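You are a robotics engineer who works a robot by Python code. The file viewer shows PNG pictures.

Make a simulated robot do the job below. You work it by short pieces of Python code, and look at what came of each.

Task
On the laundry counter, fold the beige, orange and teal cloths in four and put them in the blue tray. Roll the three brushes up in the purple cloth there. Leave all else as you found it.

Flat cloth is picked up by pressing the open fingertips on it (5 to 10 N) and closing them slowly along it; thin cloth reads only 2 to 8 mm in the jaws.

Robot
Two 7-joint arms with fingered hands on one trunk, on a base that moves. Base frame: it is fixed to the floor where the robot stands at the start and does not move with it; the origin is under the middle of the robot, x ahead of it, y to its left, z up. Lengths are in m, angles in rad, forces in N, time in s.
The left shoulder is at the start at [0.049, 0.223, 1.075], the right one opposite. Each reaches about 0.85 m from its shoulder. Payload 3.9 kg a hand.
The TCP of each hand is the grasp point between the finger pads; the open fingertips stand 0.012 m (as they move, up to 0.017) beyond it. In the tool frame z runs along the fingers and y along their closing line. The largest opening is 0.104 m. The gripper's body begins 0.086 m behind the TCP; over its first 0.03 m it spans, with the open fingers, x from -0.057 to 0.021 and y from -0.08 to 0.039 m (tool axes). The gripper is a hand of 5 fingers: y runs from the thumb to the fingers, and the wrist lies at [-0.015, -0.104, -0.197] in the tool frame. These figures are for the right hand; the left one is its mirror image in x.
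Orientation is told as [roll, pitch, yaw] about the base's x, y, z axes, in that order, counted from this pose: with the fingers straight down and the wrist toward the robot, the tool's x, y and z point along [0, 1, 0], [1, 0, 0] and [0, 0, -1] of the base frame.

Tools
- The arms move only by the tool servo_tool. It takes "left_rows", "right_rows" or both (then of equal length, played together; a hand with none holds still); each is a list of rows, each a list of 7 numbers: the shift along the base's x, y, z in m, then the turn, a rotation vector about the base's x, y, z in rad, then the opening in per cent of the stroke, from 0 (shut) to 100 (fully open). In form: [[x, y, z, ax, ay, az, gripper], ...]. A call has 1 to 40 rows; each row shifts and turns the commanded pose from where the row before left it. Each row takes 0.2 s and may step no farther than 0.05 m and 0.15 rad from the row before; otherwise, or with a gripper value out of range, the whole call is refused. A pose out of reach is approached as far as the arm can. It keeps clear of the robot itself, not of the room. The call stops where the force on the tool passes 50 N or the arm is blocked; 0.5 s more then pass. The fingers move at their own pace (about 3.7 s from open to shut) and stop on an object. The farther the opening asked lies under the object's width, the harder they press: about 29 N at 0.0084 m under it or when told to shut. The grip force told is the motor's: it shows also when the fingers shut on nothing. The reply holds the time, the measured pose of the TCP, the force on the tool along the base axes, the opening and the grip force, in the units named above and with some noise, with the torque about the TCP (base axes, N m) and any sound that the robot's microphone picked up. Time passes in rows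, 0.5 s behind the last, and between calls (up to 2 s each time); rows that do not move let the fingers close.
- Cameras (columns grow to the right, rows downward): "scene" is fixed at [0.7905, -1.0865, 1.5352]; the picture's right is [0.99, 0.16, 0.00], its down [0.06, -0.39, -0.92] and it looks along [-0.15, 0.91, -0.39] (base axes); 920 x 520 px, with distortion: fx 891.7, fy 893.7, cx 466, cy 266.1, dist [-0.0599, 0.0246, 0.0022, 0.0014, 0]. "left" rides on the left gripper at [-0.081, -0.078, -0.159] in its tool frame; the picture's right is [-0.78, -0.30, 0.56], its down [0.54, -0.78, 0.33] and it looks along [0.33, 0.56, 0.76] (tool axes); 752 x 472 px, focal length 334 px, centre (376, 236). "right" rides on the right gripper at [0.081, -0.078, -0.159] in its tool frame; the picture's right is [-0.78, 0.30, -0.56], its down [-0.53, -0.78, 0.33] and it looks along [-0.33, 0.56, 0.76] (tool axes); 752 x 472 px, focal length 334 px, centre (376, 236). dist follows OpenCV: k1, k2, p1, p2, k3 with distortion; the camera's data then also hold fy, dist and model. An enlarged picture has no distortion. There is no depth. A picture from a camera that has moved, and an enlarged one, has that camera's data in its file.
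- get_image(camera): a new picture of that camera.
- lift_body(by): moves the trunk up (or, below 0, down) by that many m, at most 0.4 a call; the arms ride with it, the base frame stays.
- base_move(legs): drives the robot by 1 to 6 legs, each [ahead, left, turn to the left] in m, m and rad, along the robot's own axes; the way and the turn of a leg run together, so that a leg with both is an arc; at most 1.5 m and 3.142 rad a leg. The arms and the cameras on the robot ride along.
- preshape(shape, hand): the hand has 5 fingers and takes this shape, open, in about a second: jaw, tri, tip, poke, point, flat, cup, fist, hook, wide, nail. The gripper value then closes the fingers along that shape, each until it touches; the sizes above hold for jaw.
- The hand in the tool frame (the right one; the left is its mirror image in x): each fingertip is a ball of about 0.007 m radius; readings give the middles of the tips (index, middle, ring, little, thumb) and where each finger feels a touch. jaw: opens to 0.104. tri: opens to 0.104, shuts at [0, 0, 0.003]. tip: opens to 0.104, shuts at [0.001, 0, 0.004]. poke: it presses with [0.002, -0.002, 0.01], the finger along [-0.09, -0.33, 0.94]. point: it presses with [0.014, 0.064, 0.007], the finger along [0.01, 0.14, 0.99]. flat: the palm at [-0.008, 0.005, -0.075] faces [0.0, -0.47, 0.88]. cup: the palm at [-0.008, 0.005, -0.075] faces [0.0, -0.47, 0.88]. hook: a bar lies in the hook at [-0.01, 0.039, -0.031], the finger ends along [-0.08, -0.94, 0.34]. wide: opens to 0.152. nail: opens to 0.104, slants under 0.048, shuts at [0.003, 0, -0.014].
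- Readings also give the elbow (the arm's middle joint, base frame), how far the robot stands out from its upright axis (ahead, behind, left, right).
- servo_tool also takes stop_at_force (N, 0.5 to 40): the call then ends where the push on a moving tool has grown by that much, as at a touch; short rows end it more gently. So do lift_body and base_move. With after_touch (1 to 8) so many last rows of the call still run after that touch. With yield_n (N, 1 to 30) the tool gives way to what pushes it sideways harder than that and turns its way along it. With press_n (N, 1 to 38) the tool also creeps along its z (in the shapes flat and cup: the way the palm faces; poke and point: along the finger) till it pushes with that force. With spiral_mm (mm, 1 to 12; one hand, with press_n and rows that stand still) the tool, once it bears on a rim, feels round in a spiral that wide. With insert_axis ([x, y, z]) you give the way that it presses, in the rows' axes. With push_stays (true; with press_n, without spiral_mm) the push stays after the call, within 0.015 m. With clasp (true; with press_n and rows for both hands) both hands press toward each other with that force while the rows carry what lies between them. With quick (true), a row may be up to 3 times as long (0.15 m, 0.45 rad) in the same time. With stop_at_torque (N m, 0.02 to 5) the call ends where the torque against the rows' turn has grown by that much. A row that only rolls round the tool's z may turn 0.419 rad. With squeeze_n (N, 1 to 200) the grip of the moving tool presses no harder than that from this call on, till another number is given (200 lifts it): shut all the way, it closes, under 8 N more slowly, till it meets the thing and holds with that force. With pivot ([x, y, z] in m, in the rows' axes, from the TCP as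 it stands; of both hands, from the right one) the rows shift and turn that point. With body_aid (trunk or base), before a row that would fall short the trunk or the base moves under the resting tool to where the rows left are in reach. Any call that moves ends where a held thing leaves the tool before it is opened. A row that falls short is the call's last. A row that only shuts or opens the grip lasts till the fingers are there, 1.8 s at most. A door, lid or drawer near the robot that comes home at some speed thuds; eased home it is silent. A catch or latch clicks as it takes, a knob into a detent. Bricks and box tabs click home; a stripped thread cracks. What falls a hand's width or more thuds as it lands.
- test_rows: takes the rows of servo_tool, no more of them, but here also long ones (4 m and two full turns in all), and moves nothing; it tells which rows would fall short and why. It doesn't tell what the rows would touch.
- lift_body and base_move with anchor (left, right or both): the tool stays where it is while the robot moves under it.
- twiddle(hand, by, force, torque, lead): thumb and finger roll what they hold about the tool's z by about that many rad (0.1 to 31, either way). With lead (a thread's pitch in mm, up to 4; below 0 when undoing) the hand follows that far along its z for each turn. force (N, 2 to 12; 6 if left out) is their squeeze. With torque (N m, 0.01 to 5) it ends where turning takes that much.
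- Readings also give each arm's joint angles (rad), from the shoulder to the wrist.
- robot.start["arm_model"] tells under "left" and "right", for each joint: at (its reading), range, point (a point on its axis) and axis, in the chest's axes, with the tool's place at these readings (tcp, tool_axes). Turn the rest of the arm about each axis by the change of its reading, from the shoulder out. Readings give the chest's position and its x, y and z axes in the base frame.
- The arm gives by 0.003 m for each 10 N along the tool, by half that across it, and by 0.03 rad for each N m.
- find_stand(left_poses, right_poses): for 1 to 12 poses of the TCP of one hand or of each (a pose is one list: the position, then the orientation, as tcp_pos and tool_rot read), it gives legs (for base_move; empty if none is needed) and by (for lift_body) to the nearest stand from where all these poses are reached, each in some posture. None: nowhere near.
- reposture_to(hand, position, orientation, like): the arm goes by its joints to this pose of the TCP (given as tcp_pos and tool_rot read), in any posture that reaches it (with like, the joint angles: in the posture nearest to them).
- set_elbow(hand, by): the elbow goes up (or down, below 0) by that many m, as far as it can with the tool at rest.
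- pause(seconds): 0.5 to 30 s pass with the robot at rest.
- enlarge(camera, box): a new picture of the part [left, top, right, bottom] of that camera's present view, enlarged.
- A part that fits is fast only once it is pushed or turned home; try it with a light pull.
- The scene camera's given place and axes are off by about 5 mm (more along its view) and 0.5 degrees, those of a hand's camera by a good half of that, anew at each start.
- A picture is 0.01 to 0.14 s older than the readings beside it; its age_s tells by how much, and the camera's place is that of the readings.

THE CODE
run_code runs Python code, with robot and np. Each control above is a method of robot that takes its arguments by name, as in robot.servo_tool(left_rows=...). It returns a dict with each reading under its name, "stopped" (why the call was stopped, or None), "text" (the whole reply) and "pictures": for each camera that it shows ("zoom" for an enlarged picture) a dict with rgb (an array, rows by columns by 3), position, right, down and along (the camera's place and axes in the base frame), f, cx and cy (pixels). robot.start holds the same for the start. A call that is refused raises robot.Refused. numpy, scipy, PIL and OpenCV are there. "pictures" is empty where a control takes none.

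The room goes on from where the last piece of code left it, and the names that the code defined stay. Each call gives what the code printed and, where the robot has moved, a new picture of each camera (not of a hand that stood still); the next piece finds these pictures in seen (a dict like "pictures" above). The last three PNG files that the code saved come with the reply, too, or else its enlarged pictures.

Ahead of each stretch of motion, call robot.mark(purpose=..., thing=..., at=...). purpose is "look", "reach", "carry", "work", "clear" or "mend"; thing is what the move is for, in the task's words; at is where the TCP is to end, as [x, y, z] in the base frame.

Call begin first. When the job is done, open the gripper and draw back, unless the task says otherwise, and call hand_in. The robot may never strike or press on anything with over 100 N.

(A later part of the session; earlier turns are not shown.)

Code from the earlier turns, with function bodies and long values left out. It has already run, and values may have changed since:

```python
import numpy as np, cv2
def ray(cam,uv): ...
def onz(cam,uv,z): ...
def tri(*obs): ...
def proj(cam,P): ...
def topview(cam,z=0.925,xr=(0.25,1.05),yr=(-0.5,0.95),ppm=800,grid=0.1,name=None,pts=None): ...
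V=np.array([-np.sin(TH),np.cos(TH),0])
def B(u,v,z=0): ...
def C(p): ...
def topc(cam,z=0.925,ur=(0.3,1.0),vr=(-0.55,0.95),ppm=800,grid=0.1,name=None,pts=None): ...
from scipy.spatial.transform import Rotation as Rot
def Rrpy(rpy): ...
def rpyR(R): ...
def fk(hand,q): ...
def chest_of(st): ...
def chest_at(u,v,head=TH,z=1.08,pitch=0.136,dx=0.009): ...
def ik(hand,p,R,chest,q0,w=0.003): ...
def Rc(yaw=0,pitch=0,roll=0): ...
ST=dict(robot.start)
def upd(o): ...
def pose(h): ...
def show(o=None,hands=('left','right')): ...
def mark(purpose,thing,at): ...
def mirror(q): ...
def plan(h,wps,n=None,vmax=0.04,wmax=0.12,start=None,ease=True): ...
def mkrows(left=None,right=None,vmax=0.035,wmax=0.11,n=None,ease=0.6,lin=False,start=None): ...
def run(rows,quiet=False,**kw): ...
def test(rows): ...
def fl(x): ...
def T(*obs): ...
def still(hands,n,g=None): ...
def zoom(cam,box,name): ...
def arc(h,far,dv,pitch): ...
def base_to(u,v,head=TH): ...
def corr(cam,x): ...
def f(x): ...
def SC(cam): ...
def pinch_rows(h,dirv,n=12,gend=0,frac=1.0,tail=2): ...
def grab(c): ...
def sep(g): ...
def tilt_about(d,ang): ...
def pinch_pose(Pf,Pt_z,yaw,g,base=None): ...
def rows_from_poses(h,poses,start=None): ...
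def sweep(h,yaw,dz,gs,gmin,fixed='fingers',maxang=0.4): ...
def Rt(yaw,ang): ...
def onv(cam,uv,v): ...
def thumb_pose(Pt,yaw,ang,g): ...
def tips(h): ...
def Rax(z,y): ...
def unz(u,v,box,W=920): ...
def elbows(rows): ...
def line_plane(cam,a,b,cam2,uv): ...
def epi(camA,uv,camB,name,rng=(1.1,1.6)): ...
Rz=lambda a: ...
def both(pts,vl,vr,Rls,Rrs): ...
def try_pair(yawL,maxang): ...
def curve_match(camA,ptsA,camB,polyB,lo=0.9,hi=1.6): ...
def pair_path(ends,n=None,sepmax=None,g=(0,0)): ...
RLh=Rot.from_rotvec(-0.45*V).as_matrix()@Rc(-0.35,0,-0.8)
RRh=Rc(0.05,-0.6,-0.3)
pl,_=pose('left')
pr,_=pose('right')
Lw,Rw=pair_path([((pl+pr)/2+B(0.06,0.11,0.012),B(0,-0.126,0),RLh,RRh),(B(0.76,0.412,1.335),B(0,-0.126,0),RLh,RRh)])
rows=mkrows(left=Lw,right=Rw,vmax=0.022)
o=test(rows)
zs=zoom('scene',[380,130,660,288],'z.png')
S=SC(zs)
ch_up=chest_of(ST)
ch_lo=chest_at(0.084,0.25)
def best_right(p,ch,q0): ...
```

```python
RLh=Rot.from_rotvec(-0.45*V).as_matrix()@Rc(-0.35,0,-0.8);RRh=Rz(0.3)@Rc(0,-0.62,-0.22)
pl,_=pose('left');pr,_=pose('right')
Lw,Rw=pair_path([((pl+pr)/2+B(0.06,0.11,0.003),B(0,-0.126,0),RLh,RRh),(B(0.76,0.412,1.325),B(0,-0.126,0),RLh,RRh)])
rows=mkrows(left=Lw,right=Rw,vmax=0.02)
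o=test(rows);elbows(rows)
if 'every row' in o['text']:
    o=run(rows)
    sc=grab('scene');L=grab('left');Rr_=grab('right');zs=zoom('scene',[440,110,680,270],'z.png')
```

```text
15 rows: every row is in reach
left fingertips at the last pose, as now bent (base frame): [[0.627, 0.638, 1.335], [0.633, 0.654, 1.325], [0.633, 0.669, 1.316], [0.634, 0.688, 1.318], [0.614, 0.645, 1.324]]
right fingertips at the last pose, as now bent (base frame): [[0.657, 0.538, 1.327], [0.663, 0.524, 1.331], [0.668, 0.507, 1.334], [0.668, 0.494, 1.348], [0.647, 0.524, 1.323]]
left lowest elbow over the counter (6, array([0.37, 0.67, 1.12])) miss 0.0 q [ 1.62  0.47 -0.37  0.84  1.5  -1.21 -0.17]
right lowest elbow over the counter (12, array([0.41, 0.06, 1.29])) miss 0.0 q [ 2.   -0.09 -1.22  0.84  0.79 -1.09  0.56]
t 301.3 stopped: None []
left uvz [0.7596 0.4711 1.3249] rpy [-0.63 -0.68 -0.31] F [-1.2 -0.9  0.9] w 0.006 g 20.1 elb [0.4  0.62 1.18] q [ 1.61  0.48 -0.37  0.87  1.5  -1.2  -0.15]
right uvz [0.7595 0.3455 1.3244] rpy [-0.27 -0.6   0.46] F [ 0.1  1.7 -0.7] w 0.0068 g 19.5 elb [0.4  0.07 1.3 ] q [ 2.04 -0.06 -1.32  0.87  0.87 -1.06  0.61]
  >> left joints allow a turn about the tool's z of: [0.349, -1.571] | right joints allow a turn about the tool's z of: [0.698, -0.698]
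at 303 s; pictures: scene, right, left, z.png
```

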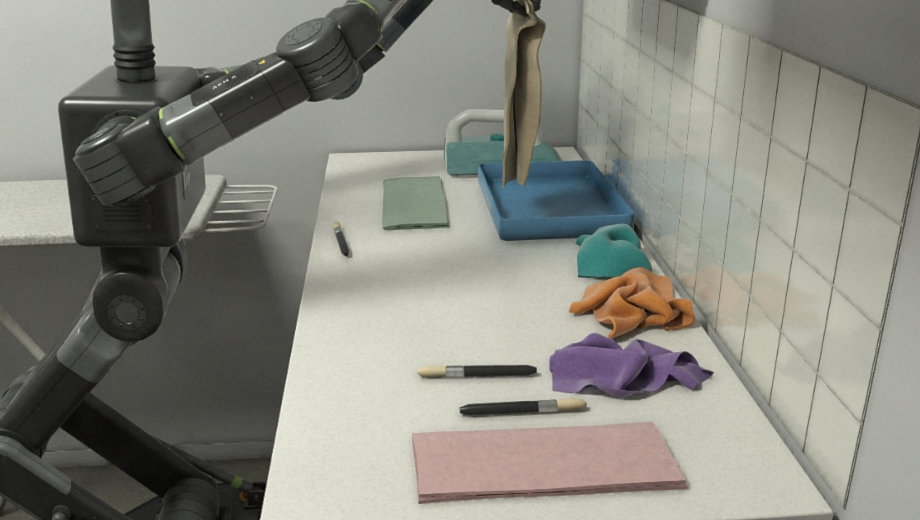

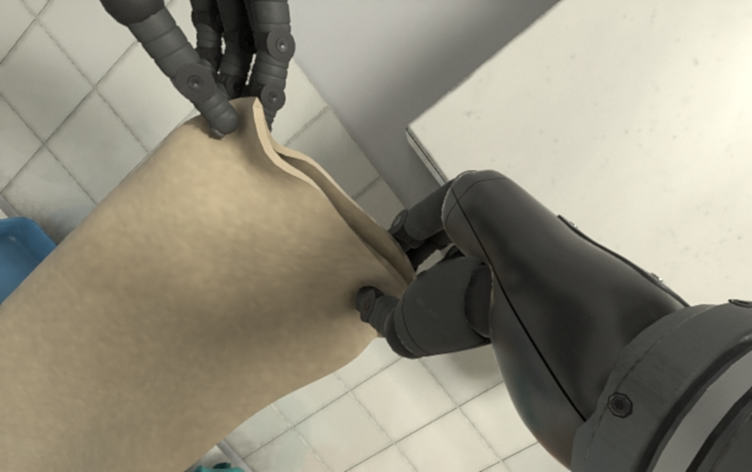

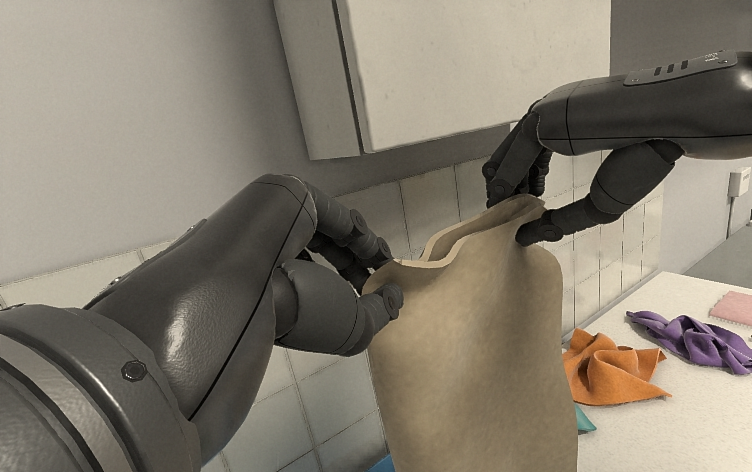

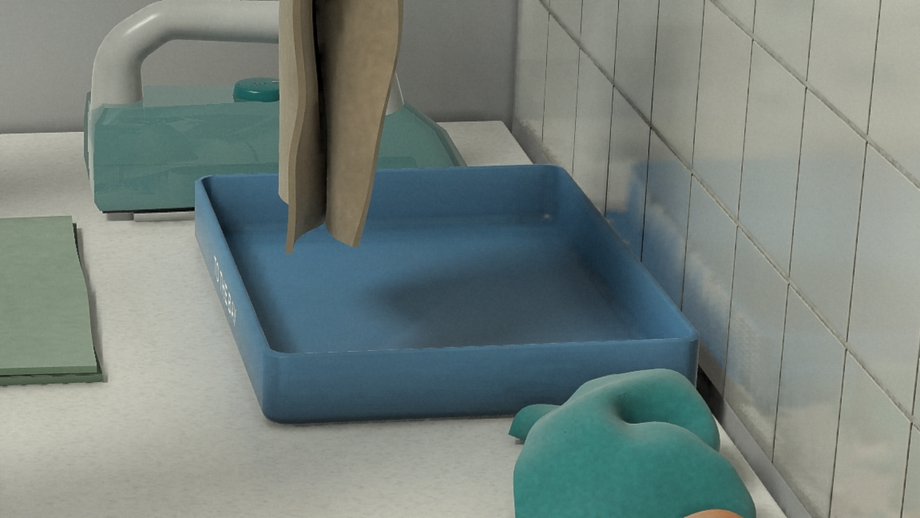

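```python
S=SC(zs)
for a in [(290,252),(358,246),(283,198)]:
    print([np.round(onv(S,a,v_),3) for v_ in (0.31,0.33,0.48)])
print('rim',[np.round(C(onz(S,a,0.958)),3) for a in [(268,350),(697,339),(197,180),(560,166)]])
mark('carry','beige cloth',B(0.76,0.41,1.255))
o=upd(robot.lift_body(by=-0.07));show(o);print(C(ST['chest position']))
sc=grab('scene');zs=zoom('scene',[440,110,680,270],'z.png')
```

```text
[array([0.725, 0.31 , 1.007]), array([0.728, 0.33 , 1.   ]), array([0.752, 0.48 , 0.95 ])]
[array([0.764, 0.31 , 1.009]), array([0.768, 0.33 , 1.003]), array([0.795, 0.48 , 0.952])]
[array([0.72, 0.31, 1.04]), array([0.724, 0.33 , 1.033]), array([0.747, 0.48 , 0.985])]
rim [array([0.709, 0.284, 0.958]), array([0.957, 0.275, 0.958]), array([0.708, 0.612, 0.958]), array([0.959, 0.617, 0.958])]
t 304.8 stopped: None []
left uvz [0.7586 0.4708 1.2574] rpy [-0.63 -0.68 -0.31] F [-1.2 -0.3  1.1] w 0.006 g 19.8 elb [0.43 0.6  1.08] q [ 1.62  0.4  -0.12  1.01  1.28 -1.34 -0.07]
right uvz [0.7589 0.3455 1.2563] rpy [-0.27 -0.6   0.46] F [-0.4  1.8 -0.7] w 0.0068 g 20.3 elb [0.44 0.1  1.16] q [ 1.87 -0.18 -0.74  0.98  0.37 -1.31  0.38]
[0.09308067 0.25320877 1.0903    ]
at 306 s; pictures: scene, right, left, z.png
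```

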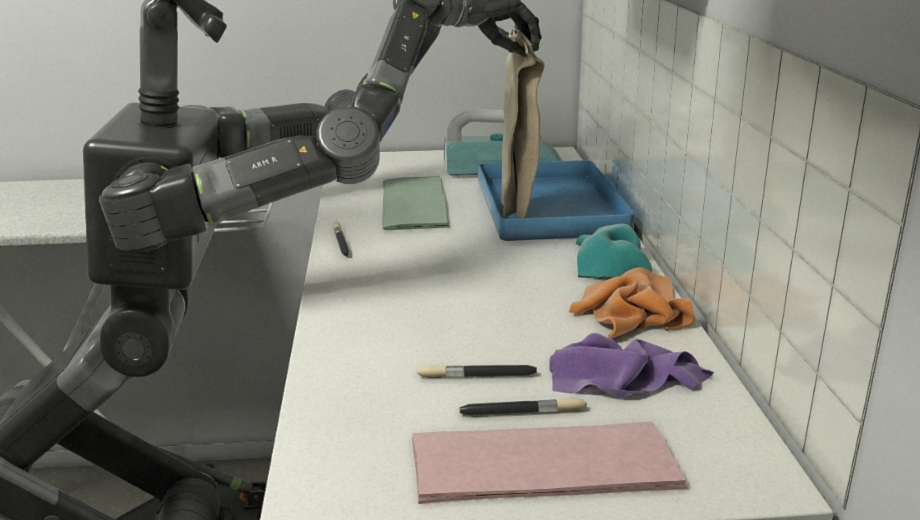

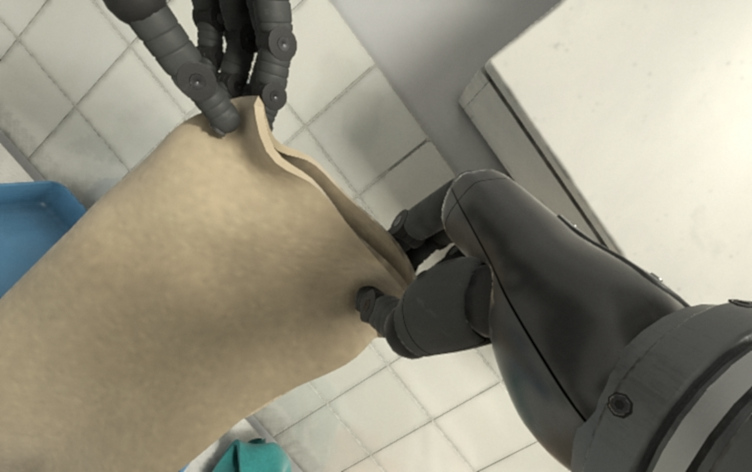

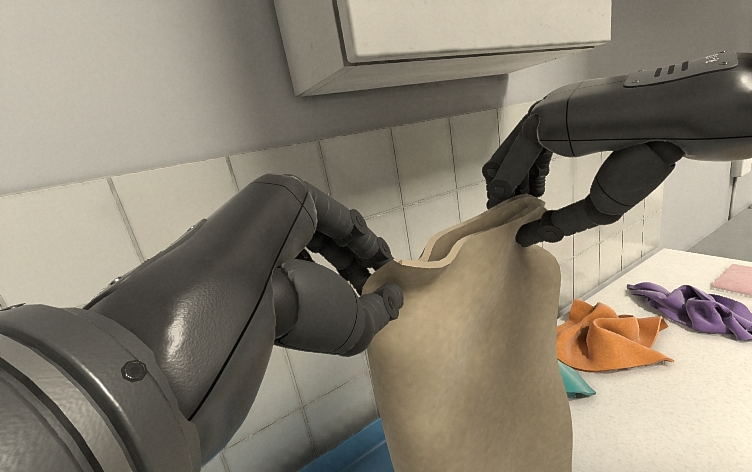

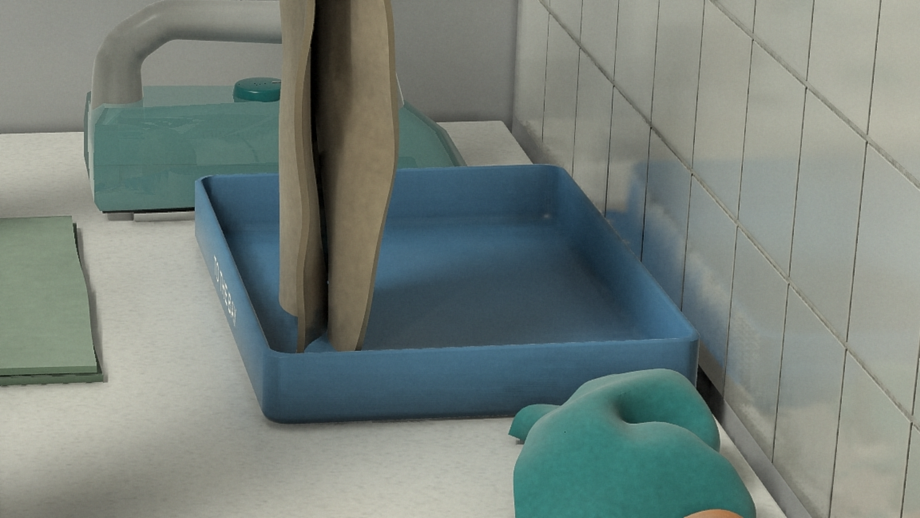

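```python
def RLp(p,yaw=-0.35,roll=-0.8): return Rot.from_rotvec(p*V).as_matrix()@Rc(yaw,0,roll)
d_=B(0,-0.1255,-0.012)
ends=[(B(0.785,0.409,1.239),d_,RLp(-0.5),Rz(0.28)@Rc(0,-0.66,-0.26)),
      (B(0.818,0.409,1.218),d_,RLp(-0.6),Rz(0.26)@Rc(0,-0.76,-0.3)),
      (B(0.853,0.409,1.183),d_,RLp(-0.72),Rz(0.24)@Rc(0,-0.9,-0.33)),
      (B(0.882,0.409,1.132),d_,RLp(-0.85),Rz(0.22)@Rc(0,-1.0,-0.35))]
Lw,Rw=pair_path(ends)
rows=mkrows(left=Lw,right=Rw,vmax=0.016)
o=test(rows);elbows(rows)
if 'every row' in o['text']:
    mark('work','beige cloth',B(0.882,0.409,1.132))
    o=run(rows)
    sc=grab('scene');L=grab('left');Rr_=grab('right');zs=zoom('scene',[440,90,680,270],'z.png')
```

```text
14 rows: left hand would fall short: row 12, 13 (row 12: the arm is stretched; short by 0.011 m and 0.017 rad; the last pose is in reach with the trunk moved by -0.05 m; with body_aid the robot looks for a place from which the rows are in reach)
left fingertips at the last pose, as now bent (base frame): [[0.742, 0.669, 1.148], [0.751, 0.685, 1.143], [0.753, 0.702, 1.136], [0.754, 0.72, 1.14], [0.733, 0.677, 1.134]]
right fingertips at the last pose, as now bent (base frame): [[0.774, 0.57, 1.131], [0.778, 0.555, 1.136], [0.783, 0.538, 1.14], [0.778, 0.524, 1.152], [0.766, 0.556, 1.122]]
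left lowest elbow over the counter (0, array([0.44, 0.6 , 1.08])) miss 0.0041 q [ 1.71  0.26  0.12  0.13  1.54 -1.06 -1.3 ]
right lowest elbow over the counter (13, array([0.45, 0.1 , 1.05])) miss 0.0 q [ 1.56 -0.16 -0.91  0.79 -0.19 -0.6   0.68]
at 307 s; pictures: scene
```

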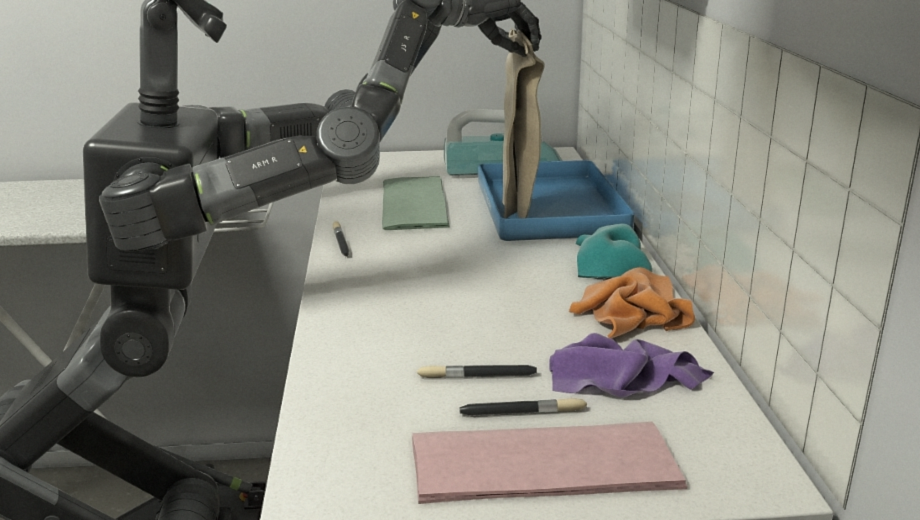

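```python
ends=[(B(0.785,0.409,1.239),d_,RLp(-0.52,-0.33,-0.76),Rz(0.28)@Rc(0,-0.66,-0.26)),
      (B(0.818,0.409,1.218),d_,RLp(-0.65,-0.3,-0.68),Rz(0.26)@Rc(0,-0.76,-0.3)),
      (B(0.853,0.409,1.183),d_,RLp(-0.82,-0.27,-0.58),Rz(0.24)@Rc(0,-0.9,-0.33)),
      (B(0.882,0.409,1.132),d_,RLp(-0.95,-0.25,-0.5),Rz(0.22)@Rc(0,-1.0,-0.35))]
Lw,Rw=pair_path(ends)
rows=mkrows(left=Lw,right=Rw,vmax=0.016)
o=test(rows);elbows(rows)
if 'every row' in o['text']:
    mark('work','beige cloth',B(0.882,0.409,1.132))
    o=run(rows)
    sc=grab('scene');L=grab('left');Rr_=grab('right');zs=zoom('scene',[440,90,680,270],'z.png')
```

```text
14 rows: every row is in reach
left fingertips at the last pose, as now bent (base frame): [[0.745, 0.67, 1.146], [0.748, 0.689, 1.144], [0.746, 0.706, 1.139], [0.742, 0.722, 1.146], [0.733, 0.677, 1.134]]
right fingertips at the last pose, as now bent (base frame): [[0.774, 0.57, 1.131], [0.778, 0.555, 1.136], [0.783, 0.538, 1.14], [0.778, 0.524, 1.152], [0.766, 0.556, 1.122]]
left lowest elbow over the counter (13, array([0.44, 0.56, 1.  ])) miss 0.0 q [ 1.36  0.27 -0.07  0.9   1.27 -0.78 -0.78]
right lowest elbow over the counter (13, array([0.45, 0.1 , 1.05])) miss 0.0 q [ 1.56 -0.16 -0.91  0.79 -0.19 -0.6   0.68]
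t 310.2 stopped: None []
left uvz [0.8827 0.4718 1.1353] rpy [-0.13 -1.03 -0.44] F [-1.1 -1.1  1. ] w 0.006 g 19.7 elb [0.44 0.56 1.  ] q [ 1.36  0.27 -0.06  0.9   1.27 -0.78 -0.79]
right uvz [0.8831 0.3467 1.1243] rpy [-0.59 -0.92  0.71] F [ 0.7  2.6 -0.1] w 0.0068 g 20.0 elb [0.45 0.07 1.11] q [ 1.76 -0.08 -1.45  0.78  0.02 -0.62  1.11]
  >> left joints allow a turn about the tool's z of: [0.349, -2.269] | right joints allow a turn about the tool's z of: [0.698, -0.349]
at 311 s; pictures: scene, right, left, z.png
```

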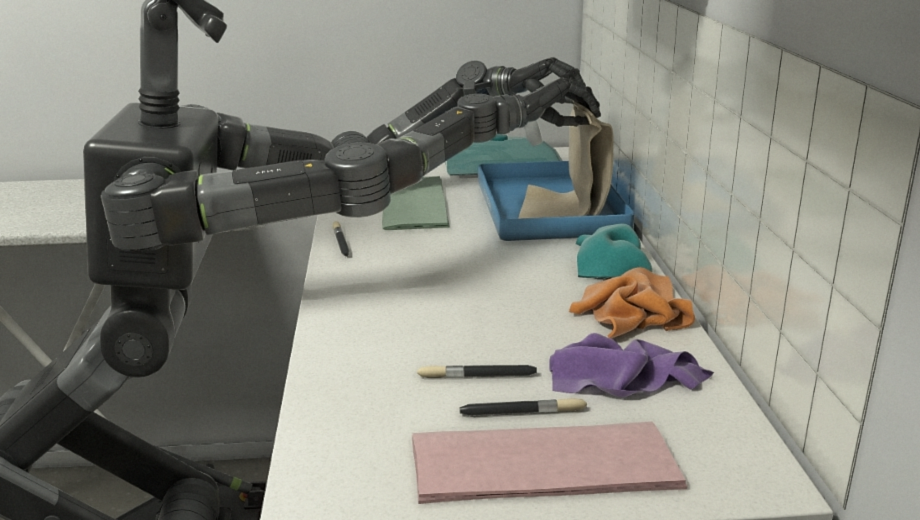

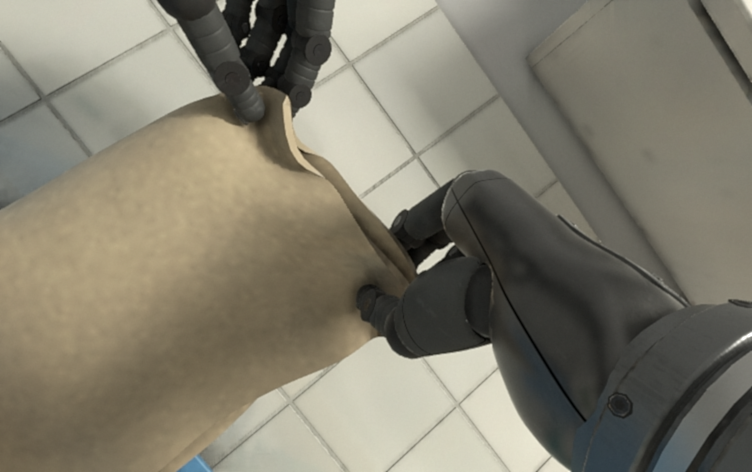

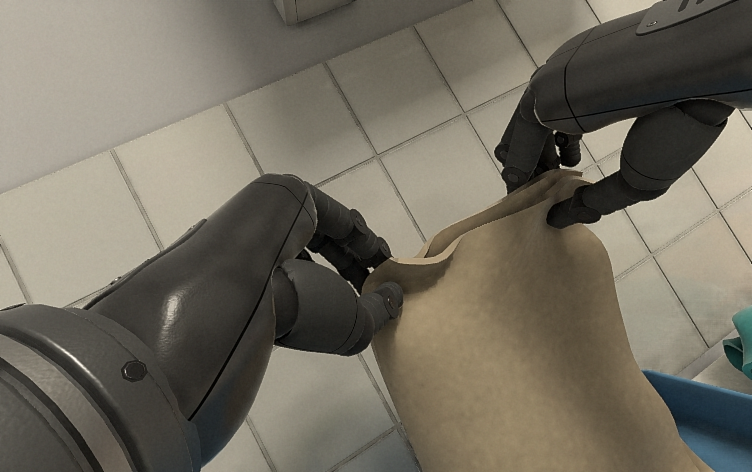

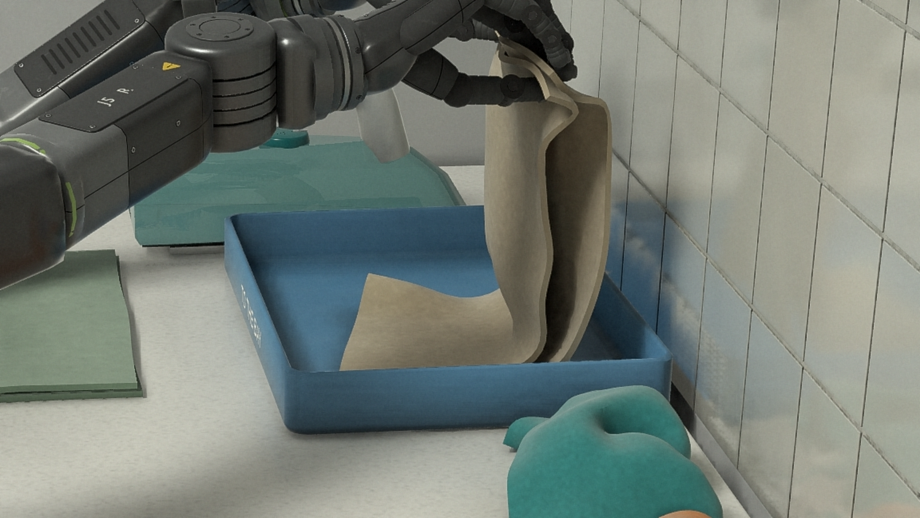

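```python
S=SC(zs)
for a in [(341,370),(355,325),(369,274)]:
    print([np.round(C(onz(S,a,z_)),3) for z_ in (0.923,0.935,0.945)])
print([np.round(onv(S,a,0.315),3) for a in [(541,345),(580,345),(549,230),(610,200),(575,100)]])
d0=B(0,-0.1255,0)
ends=[(B(0.872,0.409,1.085),B(0,-0.1255,-0.008),RLp(-0.8,-0.35,-0.5),Rz(0.25)@Rc(0,-0.85,-0.32)),
      (B(0.835,0.409,1.045),B(0,-0.1255,-0.004),RLp(-0.55,-0.55,-0.45),Rz(0.3)@Rc(0,-0.55,-0.25)),
      (B(0.795,0.409,1.005),d0,RLp(-0.35,-0.8,-0.35),Rz(0.3)@Rc(0,-0.35,-0.15))]
Lw,Rw=pair_path(ends)
rows=mkrows(left=Lw,right=Rw,vmax=0.016)
o=test(rows);elbows(rows)
```

```text
[array([0.758, 0.37 , 0.923]), array([0.752, 0.338, 0.935]), array([0.748, 0.312, 0.945])]
[array([0.782, 0.459, 0.923]), array([0.776, 0.426, 0.935]), array([0.771, 0.398, 0.945])]
[array([0.812, 0.571, 0.923]), array([0.805, 0.535, 0.935]), array([0.8  , 0.506, 0.945])]
[array([0.881, 0.315, 0.956]), array([0.908, 0.315, 0.955]), array([0.882, 0.315, 1.035]), array([0.921, 0.315, 1.054]), array([0.894, 0.315, 1.12 ])]
12 rows: every row is in reach
left fingertips at the last pose, as now bent (base frame): [[0.659, 0.643, 1.008], [0.668, 0.659, 1.007], [0.67, 0.677, 1.009], [0.675, 0.691, 1.021], [0.648, 0.656, 1.005]]
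right fingertips at the last pose, as now bent (base frame): [[0.692, 0.548, 1.005], [0.698, 0.532, 1.008], [0.703, 0.516, 1.011], [0.706, 0.504, 1.025], [0.68, 0.534, 1.004]]
left lowest elbow over the counter (11, array([0.42, 0.6 , 0.98])) miss 0.0 q [ 1.29  0.42 -0.25  1.02  1.27 -1.3  -0.76]
right lowest elbow over the counter (11, array([0.46, 0.06, 1.1 ])) miss 0.0 q [ 1.74 -0.04 -1.38  0.97  0.73 -1.07  0.77]
at 311 s; pictures: scene
```

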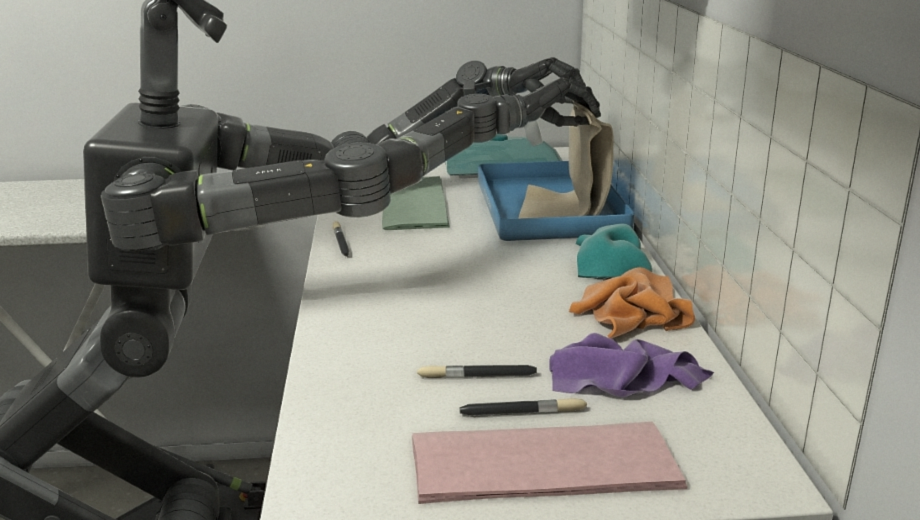

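```python
zs2=zoom('scene',[505,165,605,235],'z.png')
print(C(L['position']),C(Rr_['position']))
for p in [B(0.80,0.506,0.945),B(0.75,0.33,0.92)]:
    print(proj(L,p),proj(Rr_,p))
```

```text
[0.69037161 0.49692588 1.1542    ] [0.69285247 0.38870044 1.1159    ]
[660.99886122 979.8110475 ] [-735.30330658  303.76177886]
[1458.91659939  825.18156076] [-1126.68092533  2198.88469881]
at 311 s; pictures: z.png
```

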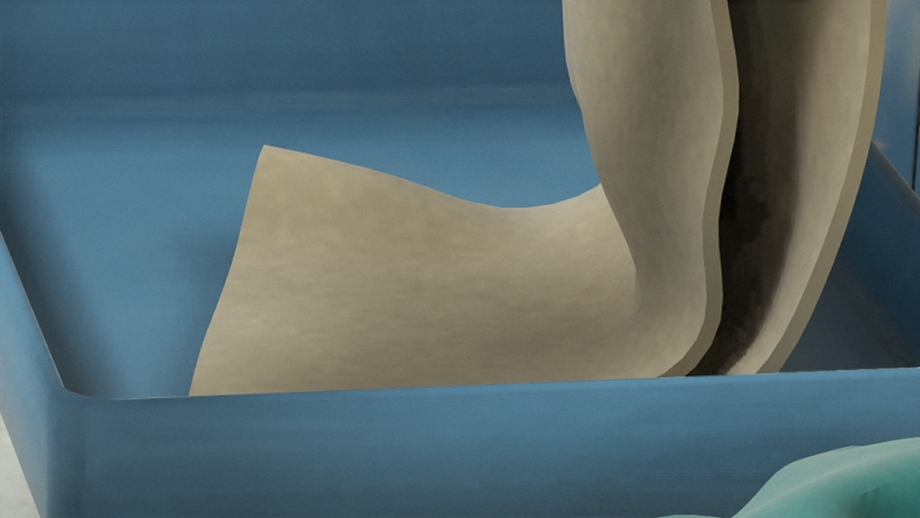

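```python
mark('work','beige cloth',B(0.815,0.409,1.04))
o=upd(robot.set_elbow(hand='left',by=0.12));show(o,['left'])
ends=[(B(0.870,0.409,1.092),B(0,-0.1255,-0.008),RLp(-0.8,-0.35,-0.5),Rz(0.25)@Rc(0,-0.85,-0.32)),
      (B(0.835,0.409,1.06),B(-0.004,-0.1255,-0.004),RLp(-0.5,-0.5,-0.45),Rz(0.3)@Rc(0,-0.52,-0.25)),
      (B(0.81,0.409,1.04),B(-0.008,-0.1252,0),RLp(-0.3,-0.6,-0.4),Rz(0.3)@Rc(0,-0.35,-0.15))]
Lw,Rw=pair_path(ends)
rows=mkrows(left=Lw,right=Rw,vmax=0.016)
o=test(rows);elbows(rows)
if 'every row' in o['text']:
    o=run(rows)
    sc=grab('scene');L=grab('left');Rr_=grab('right');zs=zoom('scene',[470,110,650,250],'z.png')
```

```text
t 313.8 stopped: None []
left uvz [0.8825 0.4711 1.1358] rpy [-0.13 -1.03 -0.44] F [-1.1 -1.   1.2] w 0.006 g 20.0 elb [0.45 0.42 1.12] q [ 1.8  -0.21  1.56  0.9   0.03 -1.23 -1.45]
9 rows: every row is in reach
left fingertips at the last pose, as now bent (base frame): [[0.68, 0.65, 1.043], [0.687, 0.668, 1.04], [0.686, 0.686, 1.039], [0.689, 0.701, 1.048], [0.667, 0.66, 1.04]]
right fingertips at the last pose, as now bent (base frame): [[0.703, 0.551, 1.04], [0.709, 0.536, 1.043], [0.714, 0.519, 1.046], [0.717, 0.507, 1.06], [0.691, 0.537, 1.039]]
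left lowest elbow over the counter (3, array([0.46, 0.43, 1.11])) miss 0.0 q [ 1.76 -0.19  1.39  0.91 -0.38 -1.58 -1.21]
right lowest elbow over the counter (2, array([0.46, 0.07, 1.11])) miss 0.0 q [ 1.79 -0.09 -1.34  0.85  0.79 -1.07  0.67]
t 316.4 stopped: None []
left uvz [0.8139 0.4729 1.0401] rpy [-0.16 -0.46 -0.62] F [-1.  -2.1  1.7] w 0.0052 g 19.7 elb [0.46 0.44 1.08] q [ 1.65 -0.15  1.13  0.91 -0.15 -1.61 -1.08]
right uvz [0.8061 0.3469 1.0401] rpy [-0.16 -0.35  0.36] F [-0.   3.  -1.1] w 0.007 g 20.2 elb [0.45 0.07 1.14] q [ 1.84 -0.08 -1.44  0.85  0.88 -1.02  0.7 ]
  >> left joints allow a turn about the tool's z of: [0.349, -2.094] | right joints allow a turn about the tool's z of: [0.698, -0.698]
at 316 s; pictures: scene, right, left, z.png
```

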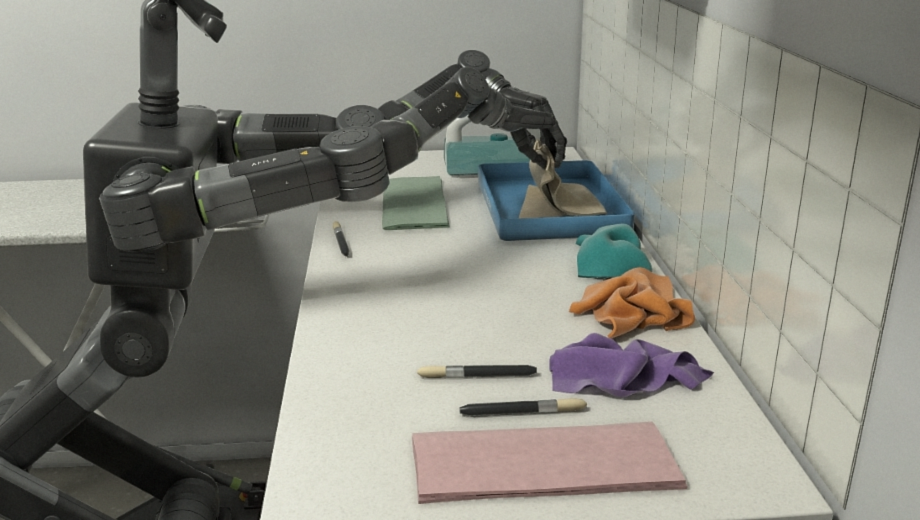

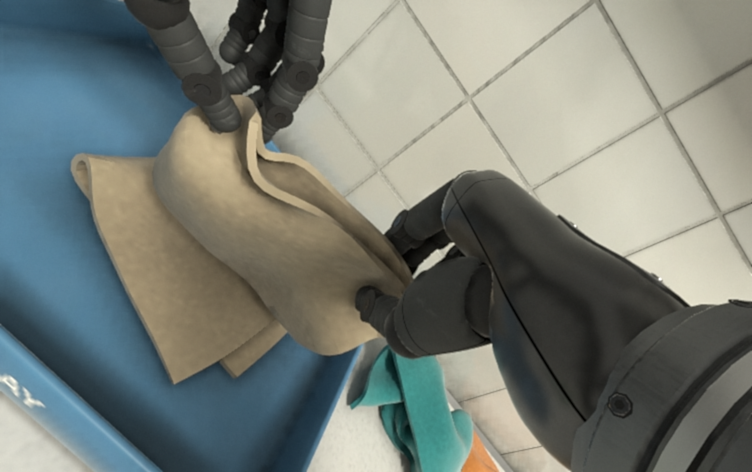

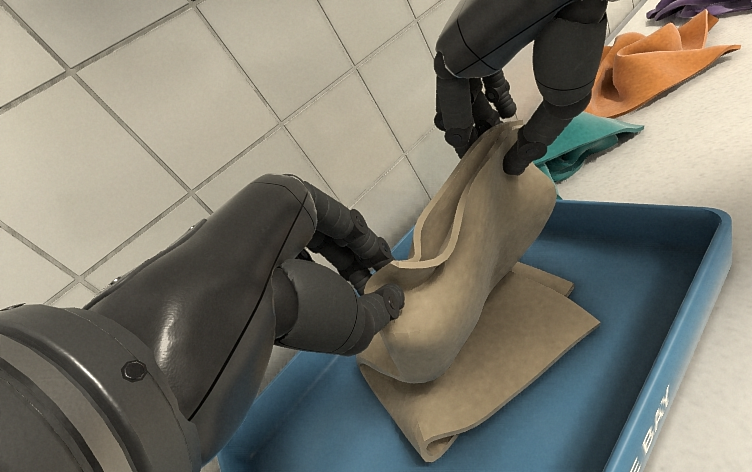

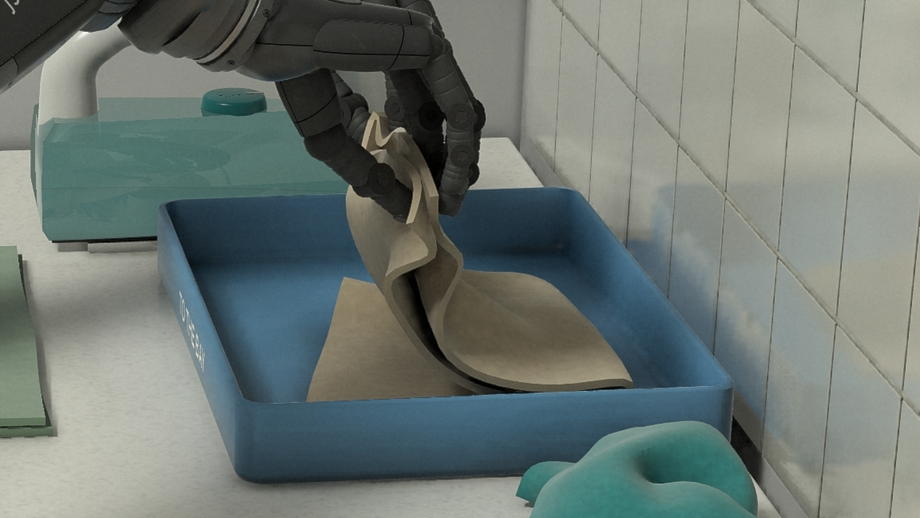

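```python
print('inner',T((Rr_,(174,383)),(L,(599,322))))
print('outer',T((Rr_,(236,377)),(L,(574,285))))
print('closed',T((Rr_,(76,157)),(L,(430,462))))
S=SC(zs);print('fold right',[np.round(onv(S,(632,383),v_),3) for v_ in (0.31,0.33)])
zr=zoom('right',[40,130,340,410],'zr.png');zl=zoom('left',[340,230,640,472],'zl.png')
topc(L,0.925,(0.68,0.97),(0.26,0.62),2000,0.02,'t.png');
```

```text
inner (array([0.7589, 0.3781, 0.9247]), [0.0005, 0.0005])
outer (array([0.7886, 0.351 , 0.9222]), [0.0001, 0.0001])
closed (array([0.7957, 0.5195, 0.9448]), [0.0023, 0.0023])
fold right [array([0.916, 0.31 , 0.949]), array([0.921, 0.33 , 0.941])]
at 316 s; pictures: zr.png, zl.png, t.png
```

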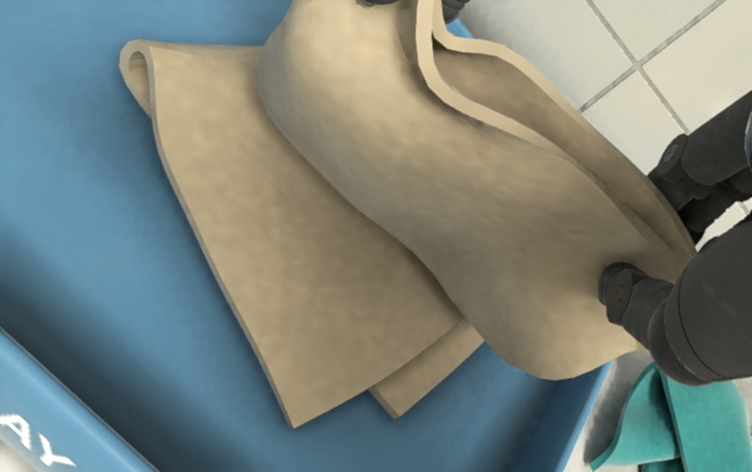

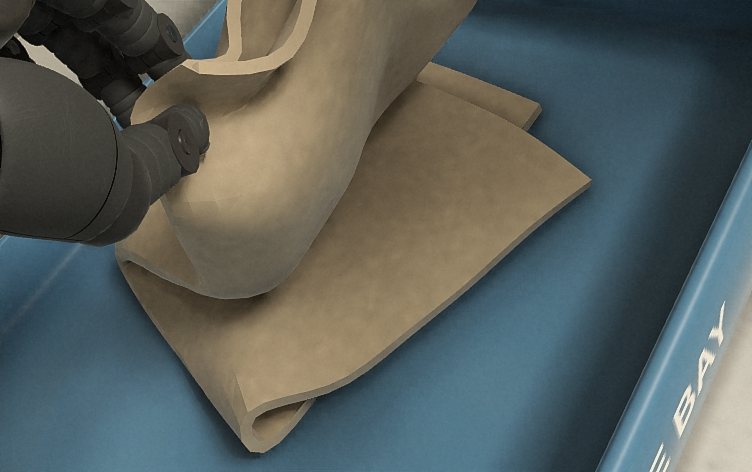

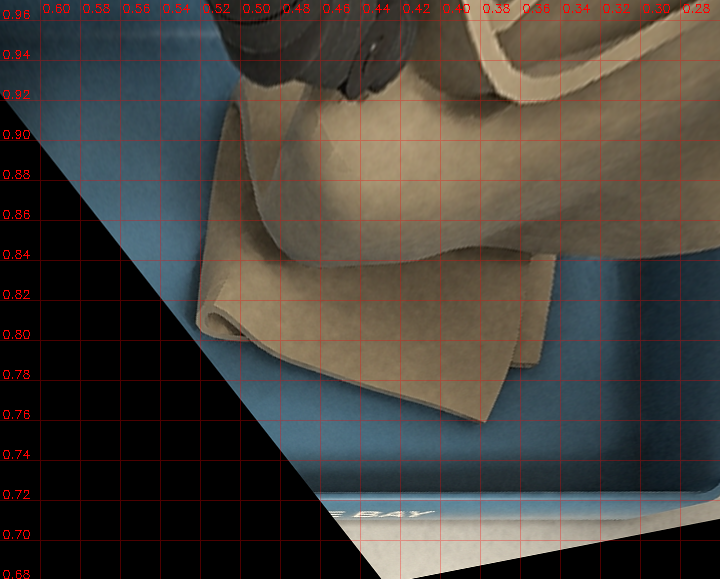

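```python
d1=B(0,-0.1245,-0.016)
RRa=Rz(0.2)@Rc(0,-0.5,-0.25)
ends=[(B(0.835,0.409,1.12),B(0,-0.125,-0.005),RLp(-0.6,-0.4,-0.55),Rz(0.3)@Rc(0,-0.65,-0.25)),
      (B(0.795,0.409,1.235),d1,RLp(-0.6,-0.35,-0.7),Rz(0.28)@Rc(0,-0.68,-0.25)),
      (B(0.73,0.409,1.305),d1,RLp(-0.45,-0.35,-0.8),Rz(0.25)@Rc(0,-0.58,-0.25)),
      (B(0.655,0.409,1.29),d1,RLp(-0.35,-0.35,-0.8),RRa),
      (B(0.66,0.409,1.255),d1,RLp(-0.35,-0.35,-0.8),RRa)]
Lw,Rw=pair_path(ends)
rows=mkrows(left=Lw,right=Rw,vmax=0.025)
o=test(rows);elbows(rows)
if 'every row' in o['text']:
    mark('mend','beige cloth',B(0.66,0.409,1.255))
    o=run(rows)
    sc=grab('scene');L=grab('left');Rr_=grab('right');zs=zoom('scene',[400,20,660,260],'z.png')
```

```text
20 rows: every row is in reach
left fingertips at the last pose, as now bent (base frame): [[0.532, 0.613, 1.271], [0.537, 0.627, 1.261], [0.536, 0.644, 1.252], [0.537, 0.662, 1.253], [0.518, 0.619, 1.262]]
right fingertips at the last pose, as now bent (base frame): [[0.562, 0.513, 1.248], [0.566, 0.498, 1.253], [0.569, 0.481, 1.257], [0.569, 0.469, 1.272], [0.549, 0.5, 1.246]]
left lowest elbow over the counter (0, array([0.46, 0.44, 1.08])) miss 0.0001 q [ 2.28 -0.33  1.64  1.43 -0.66 -1.98 -0.89]
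right lowest elbow over the counter (0, array([0.45, 0.08, 1.14])) miss 0.0 q [ 2.23 -0.   -1.34  1.26  0.94 -1.49  0.88]
t 321.0 stopped: None []
left uvz [0.66   0.4705 1.2628] rpy [-0.66 -0.59 -0.3 ] F [-0.6  0.1  0.3] w 0.0046 g 20.4 elb [0.45 0.54 1.06] q [ 1.55  0.18  0.34  1.43  0.9  -1.85  0.12]
right uvz [0.6601 0.3463 1.2472] rpy [-0.27 -0.48  0.33] F [-0.3  0.5  0.2] w 0.0068 g 19.2 elb [0.39 0.04 1.29] q [ 2.35  0.02 -1.51  1.26  1.1  -1.38  0.95]
  >> left joints allow a turn about the tool's z of: [1.396, -2.269] | right joints allow a turn about the tool's z of: [0.698, -1.396]
at 323 s; pictures: scene, right, left, z.png
```

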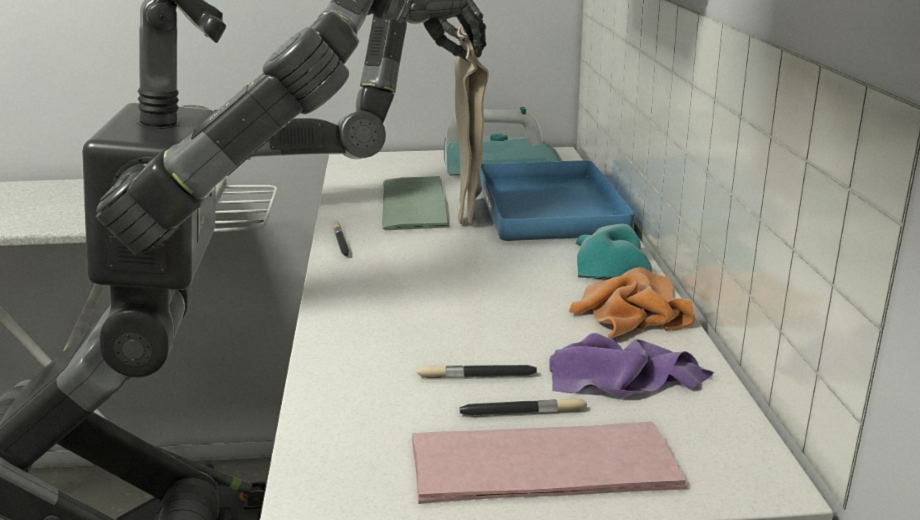

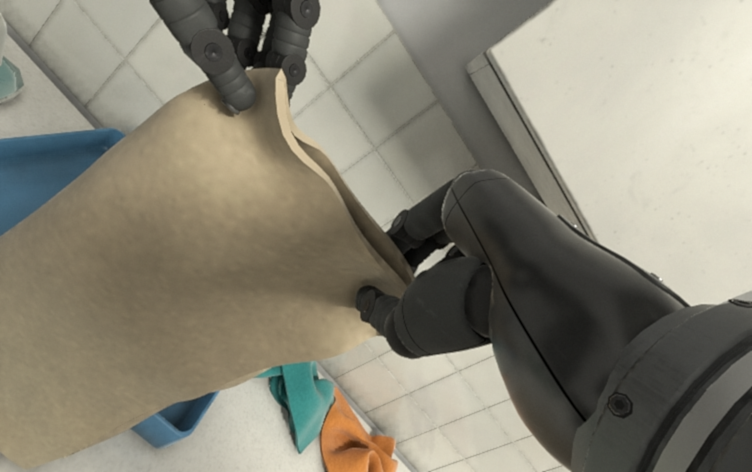

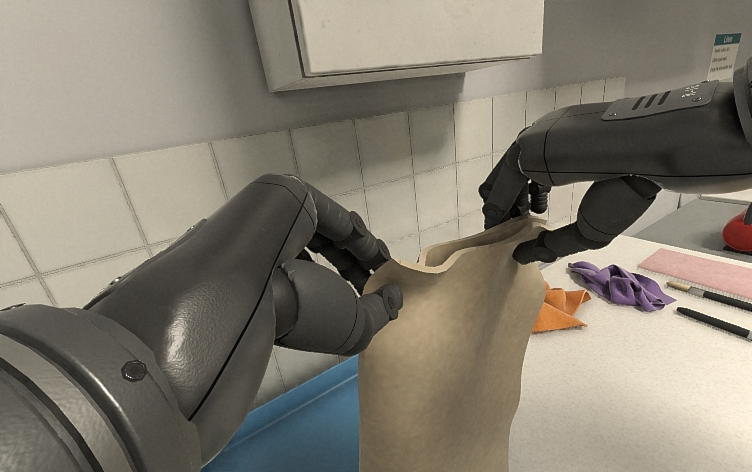

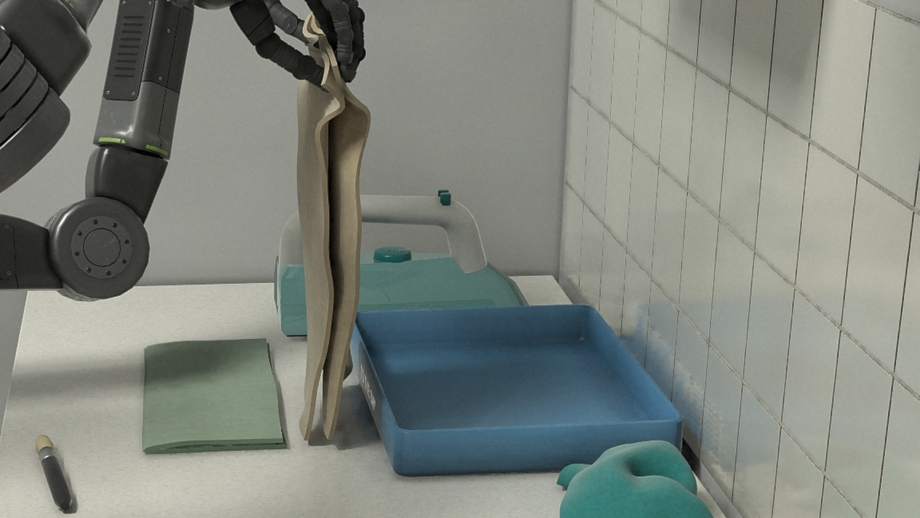

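```python
zs=zoom('scene',[435,170,515,240],'z.png');S=SC(zs)
zr=zoom('right',[0,300,240,472],'zr.png')
```

```text
at 325 s; pictures: z.png, zr.png
```

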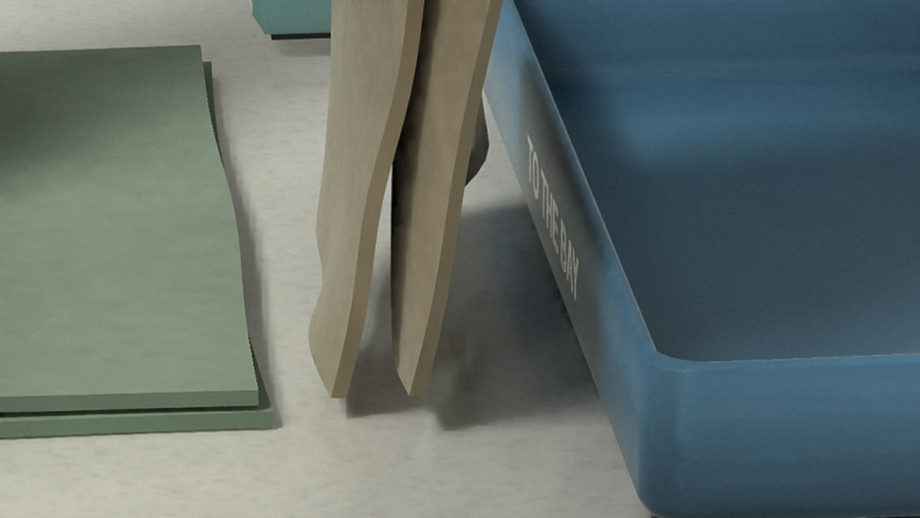

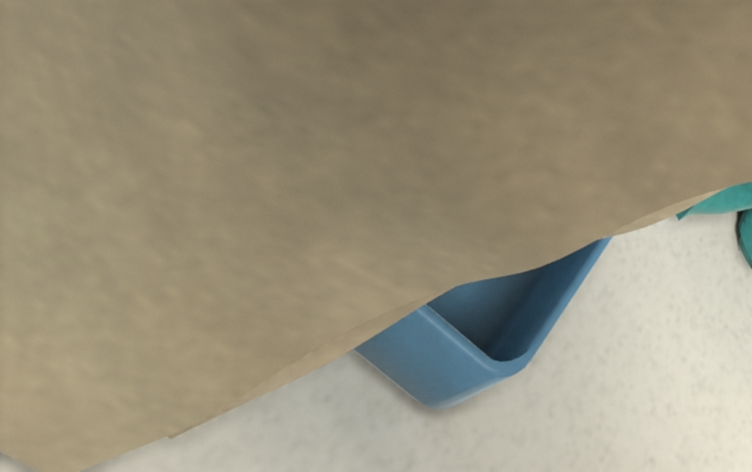

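```python
for a in [(338,398),(417,396),(468,185),(318,240)]:
    print(a,[np.round(C(onz(S,a,z_)),3) for z_ in (0.912,0.918,0.93)])
print(T((S,(417,396)),(zr,(172,437))))
```

```text
(338, 398) [array([0.641, 0.382, 0.912]), array([0.639, 0.366, 0.918]), array([0.636, 0.335, 0.93 ])]
(417, 396) [array([0.662, 0.381, 0.912]), array([0.66 , 0.365, 0.918]), array([0.656, 0.334, 0.93 ])]
(468, 185) [array([0.695, 0.548, 0.912]), array([0.693, 0.531, 0.918]), array([0.689, 0.496, 0.93 ])]
(318, 240) [array([0.647, 0.506, 0.912]), array([0.646, 0.489, 0.918]), array([0.643, 0.455, 0.93 ])]
(array([0.6598, 0.3613, 0.9197]), [0.0004, 0.0004])
at 325 s; pictures: none, as the robot has not moved
```

```python
d1=B(0.008,-0.1235,-0.010);vm=0.402
ends=[(B(0.70,vm+0.003,1.298),d1,RLp(-0.4,-0.35,-0.8),Rz(0.22)@Rc(0,-0.54,-0.25)),
      (B(0.741,vm,1.30),d1,RLp(-0.45,-0.35,-0.8),Rz(0.25)@Rc(0,-0.56,-0.25)),
      (B(0.742,vm,1.256),d1,RLp(-0.45,-0.35,-0.8),Rz(0.25)@Rc(0,-0.54,-0.25))]
Lw,Rw=pair_path(ends)
rows=mkrows(left=Lw,right=Rw,vmax=0.016)
o=test(rows);elbows(rows)
if 'every row' in o['text']:
    mark('carry','beige cloth',B(0.742,vm,1.256))
    o=run(rows)
    sc=grab('scene');zs=zoom('scene',[460,140,580,245],'z.png')
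```

```text
11 rows: every row is in reach
left fingertips at the last pose, as now bent (base frame): [[0.609, 0.627, 1.27], [0.614, 0.64, 1.261], [0.614, 0.657, 1.252], [0.615, 0.675, 1.254], [0.596, 0.633, 1.26]]
right fingertips at the last pose, as now bent (base frame): [[0.646, 0.529, 1.252], [0.651, 0.515, 1.257], [0.655, 0.498, 1.261], [0.655, 0.486, 1.276], [0.633, 0.516, 1.249]]
left lowest elbow over the counter (0, array([0.45, 0.54, 1.06])) miss 0.0 q [ 1.6   0.17  0.31  1.13  0.87 -1.6  -0.12]
right lowest elbow over the counter (10, array([0.41, 0.07, 1.26])) miss 0.0 q [ 2.26 -0.05 -1.52  0.94  1.07 -1.15  0.71]
t 327.2 stopped: None []
left uvz [0.7381 0.4636 1.2612] rpy [-0.64 -0.68 -0.31] F [-0.9  0.3  0.7] w 0.0046 g 19.7 elb [0.45 0.55 1.07] q [ 1.58  0.24  0.2   1.13  0.99 -1.54 -0.08]
right uvz [0.7458 0.3402 1.2505] rpy [-0.3  -0.52  0.4 ] F [-0.3  0.6  0. ] w 0.0068 g 20.1 elb [0.4  0.06 1.26] q [ 2.26 -0.05 -1.53  0.94  1.08 -1.15  0.71]
  >> left joints allow a turn about the tool's z of: [0.698, -1.92] | right joints allow a turn about the tool's z of: [0.698, -0.873]
at 328 s; pictures: scene, right, left, z.png
```

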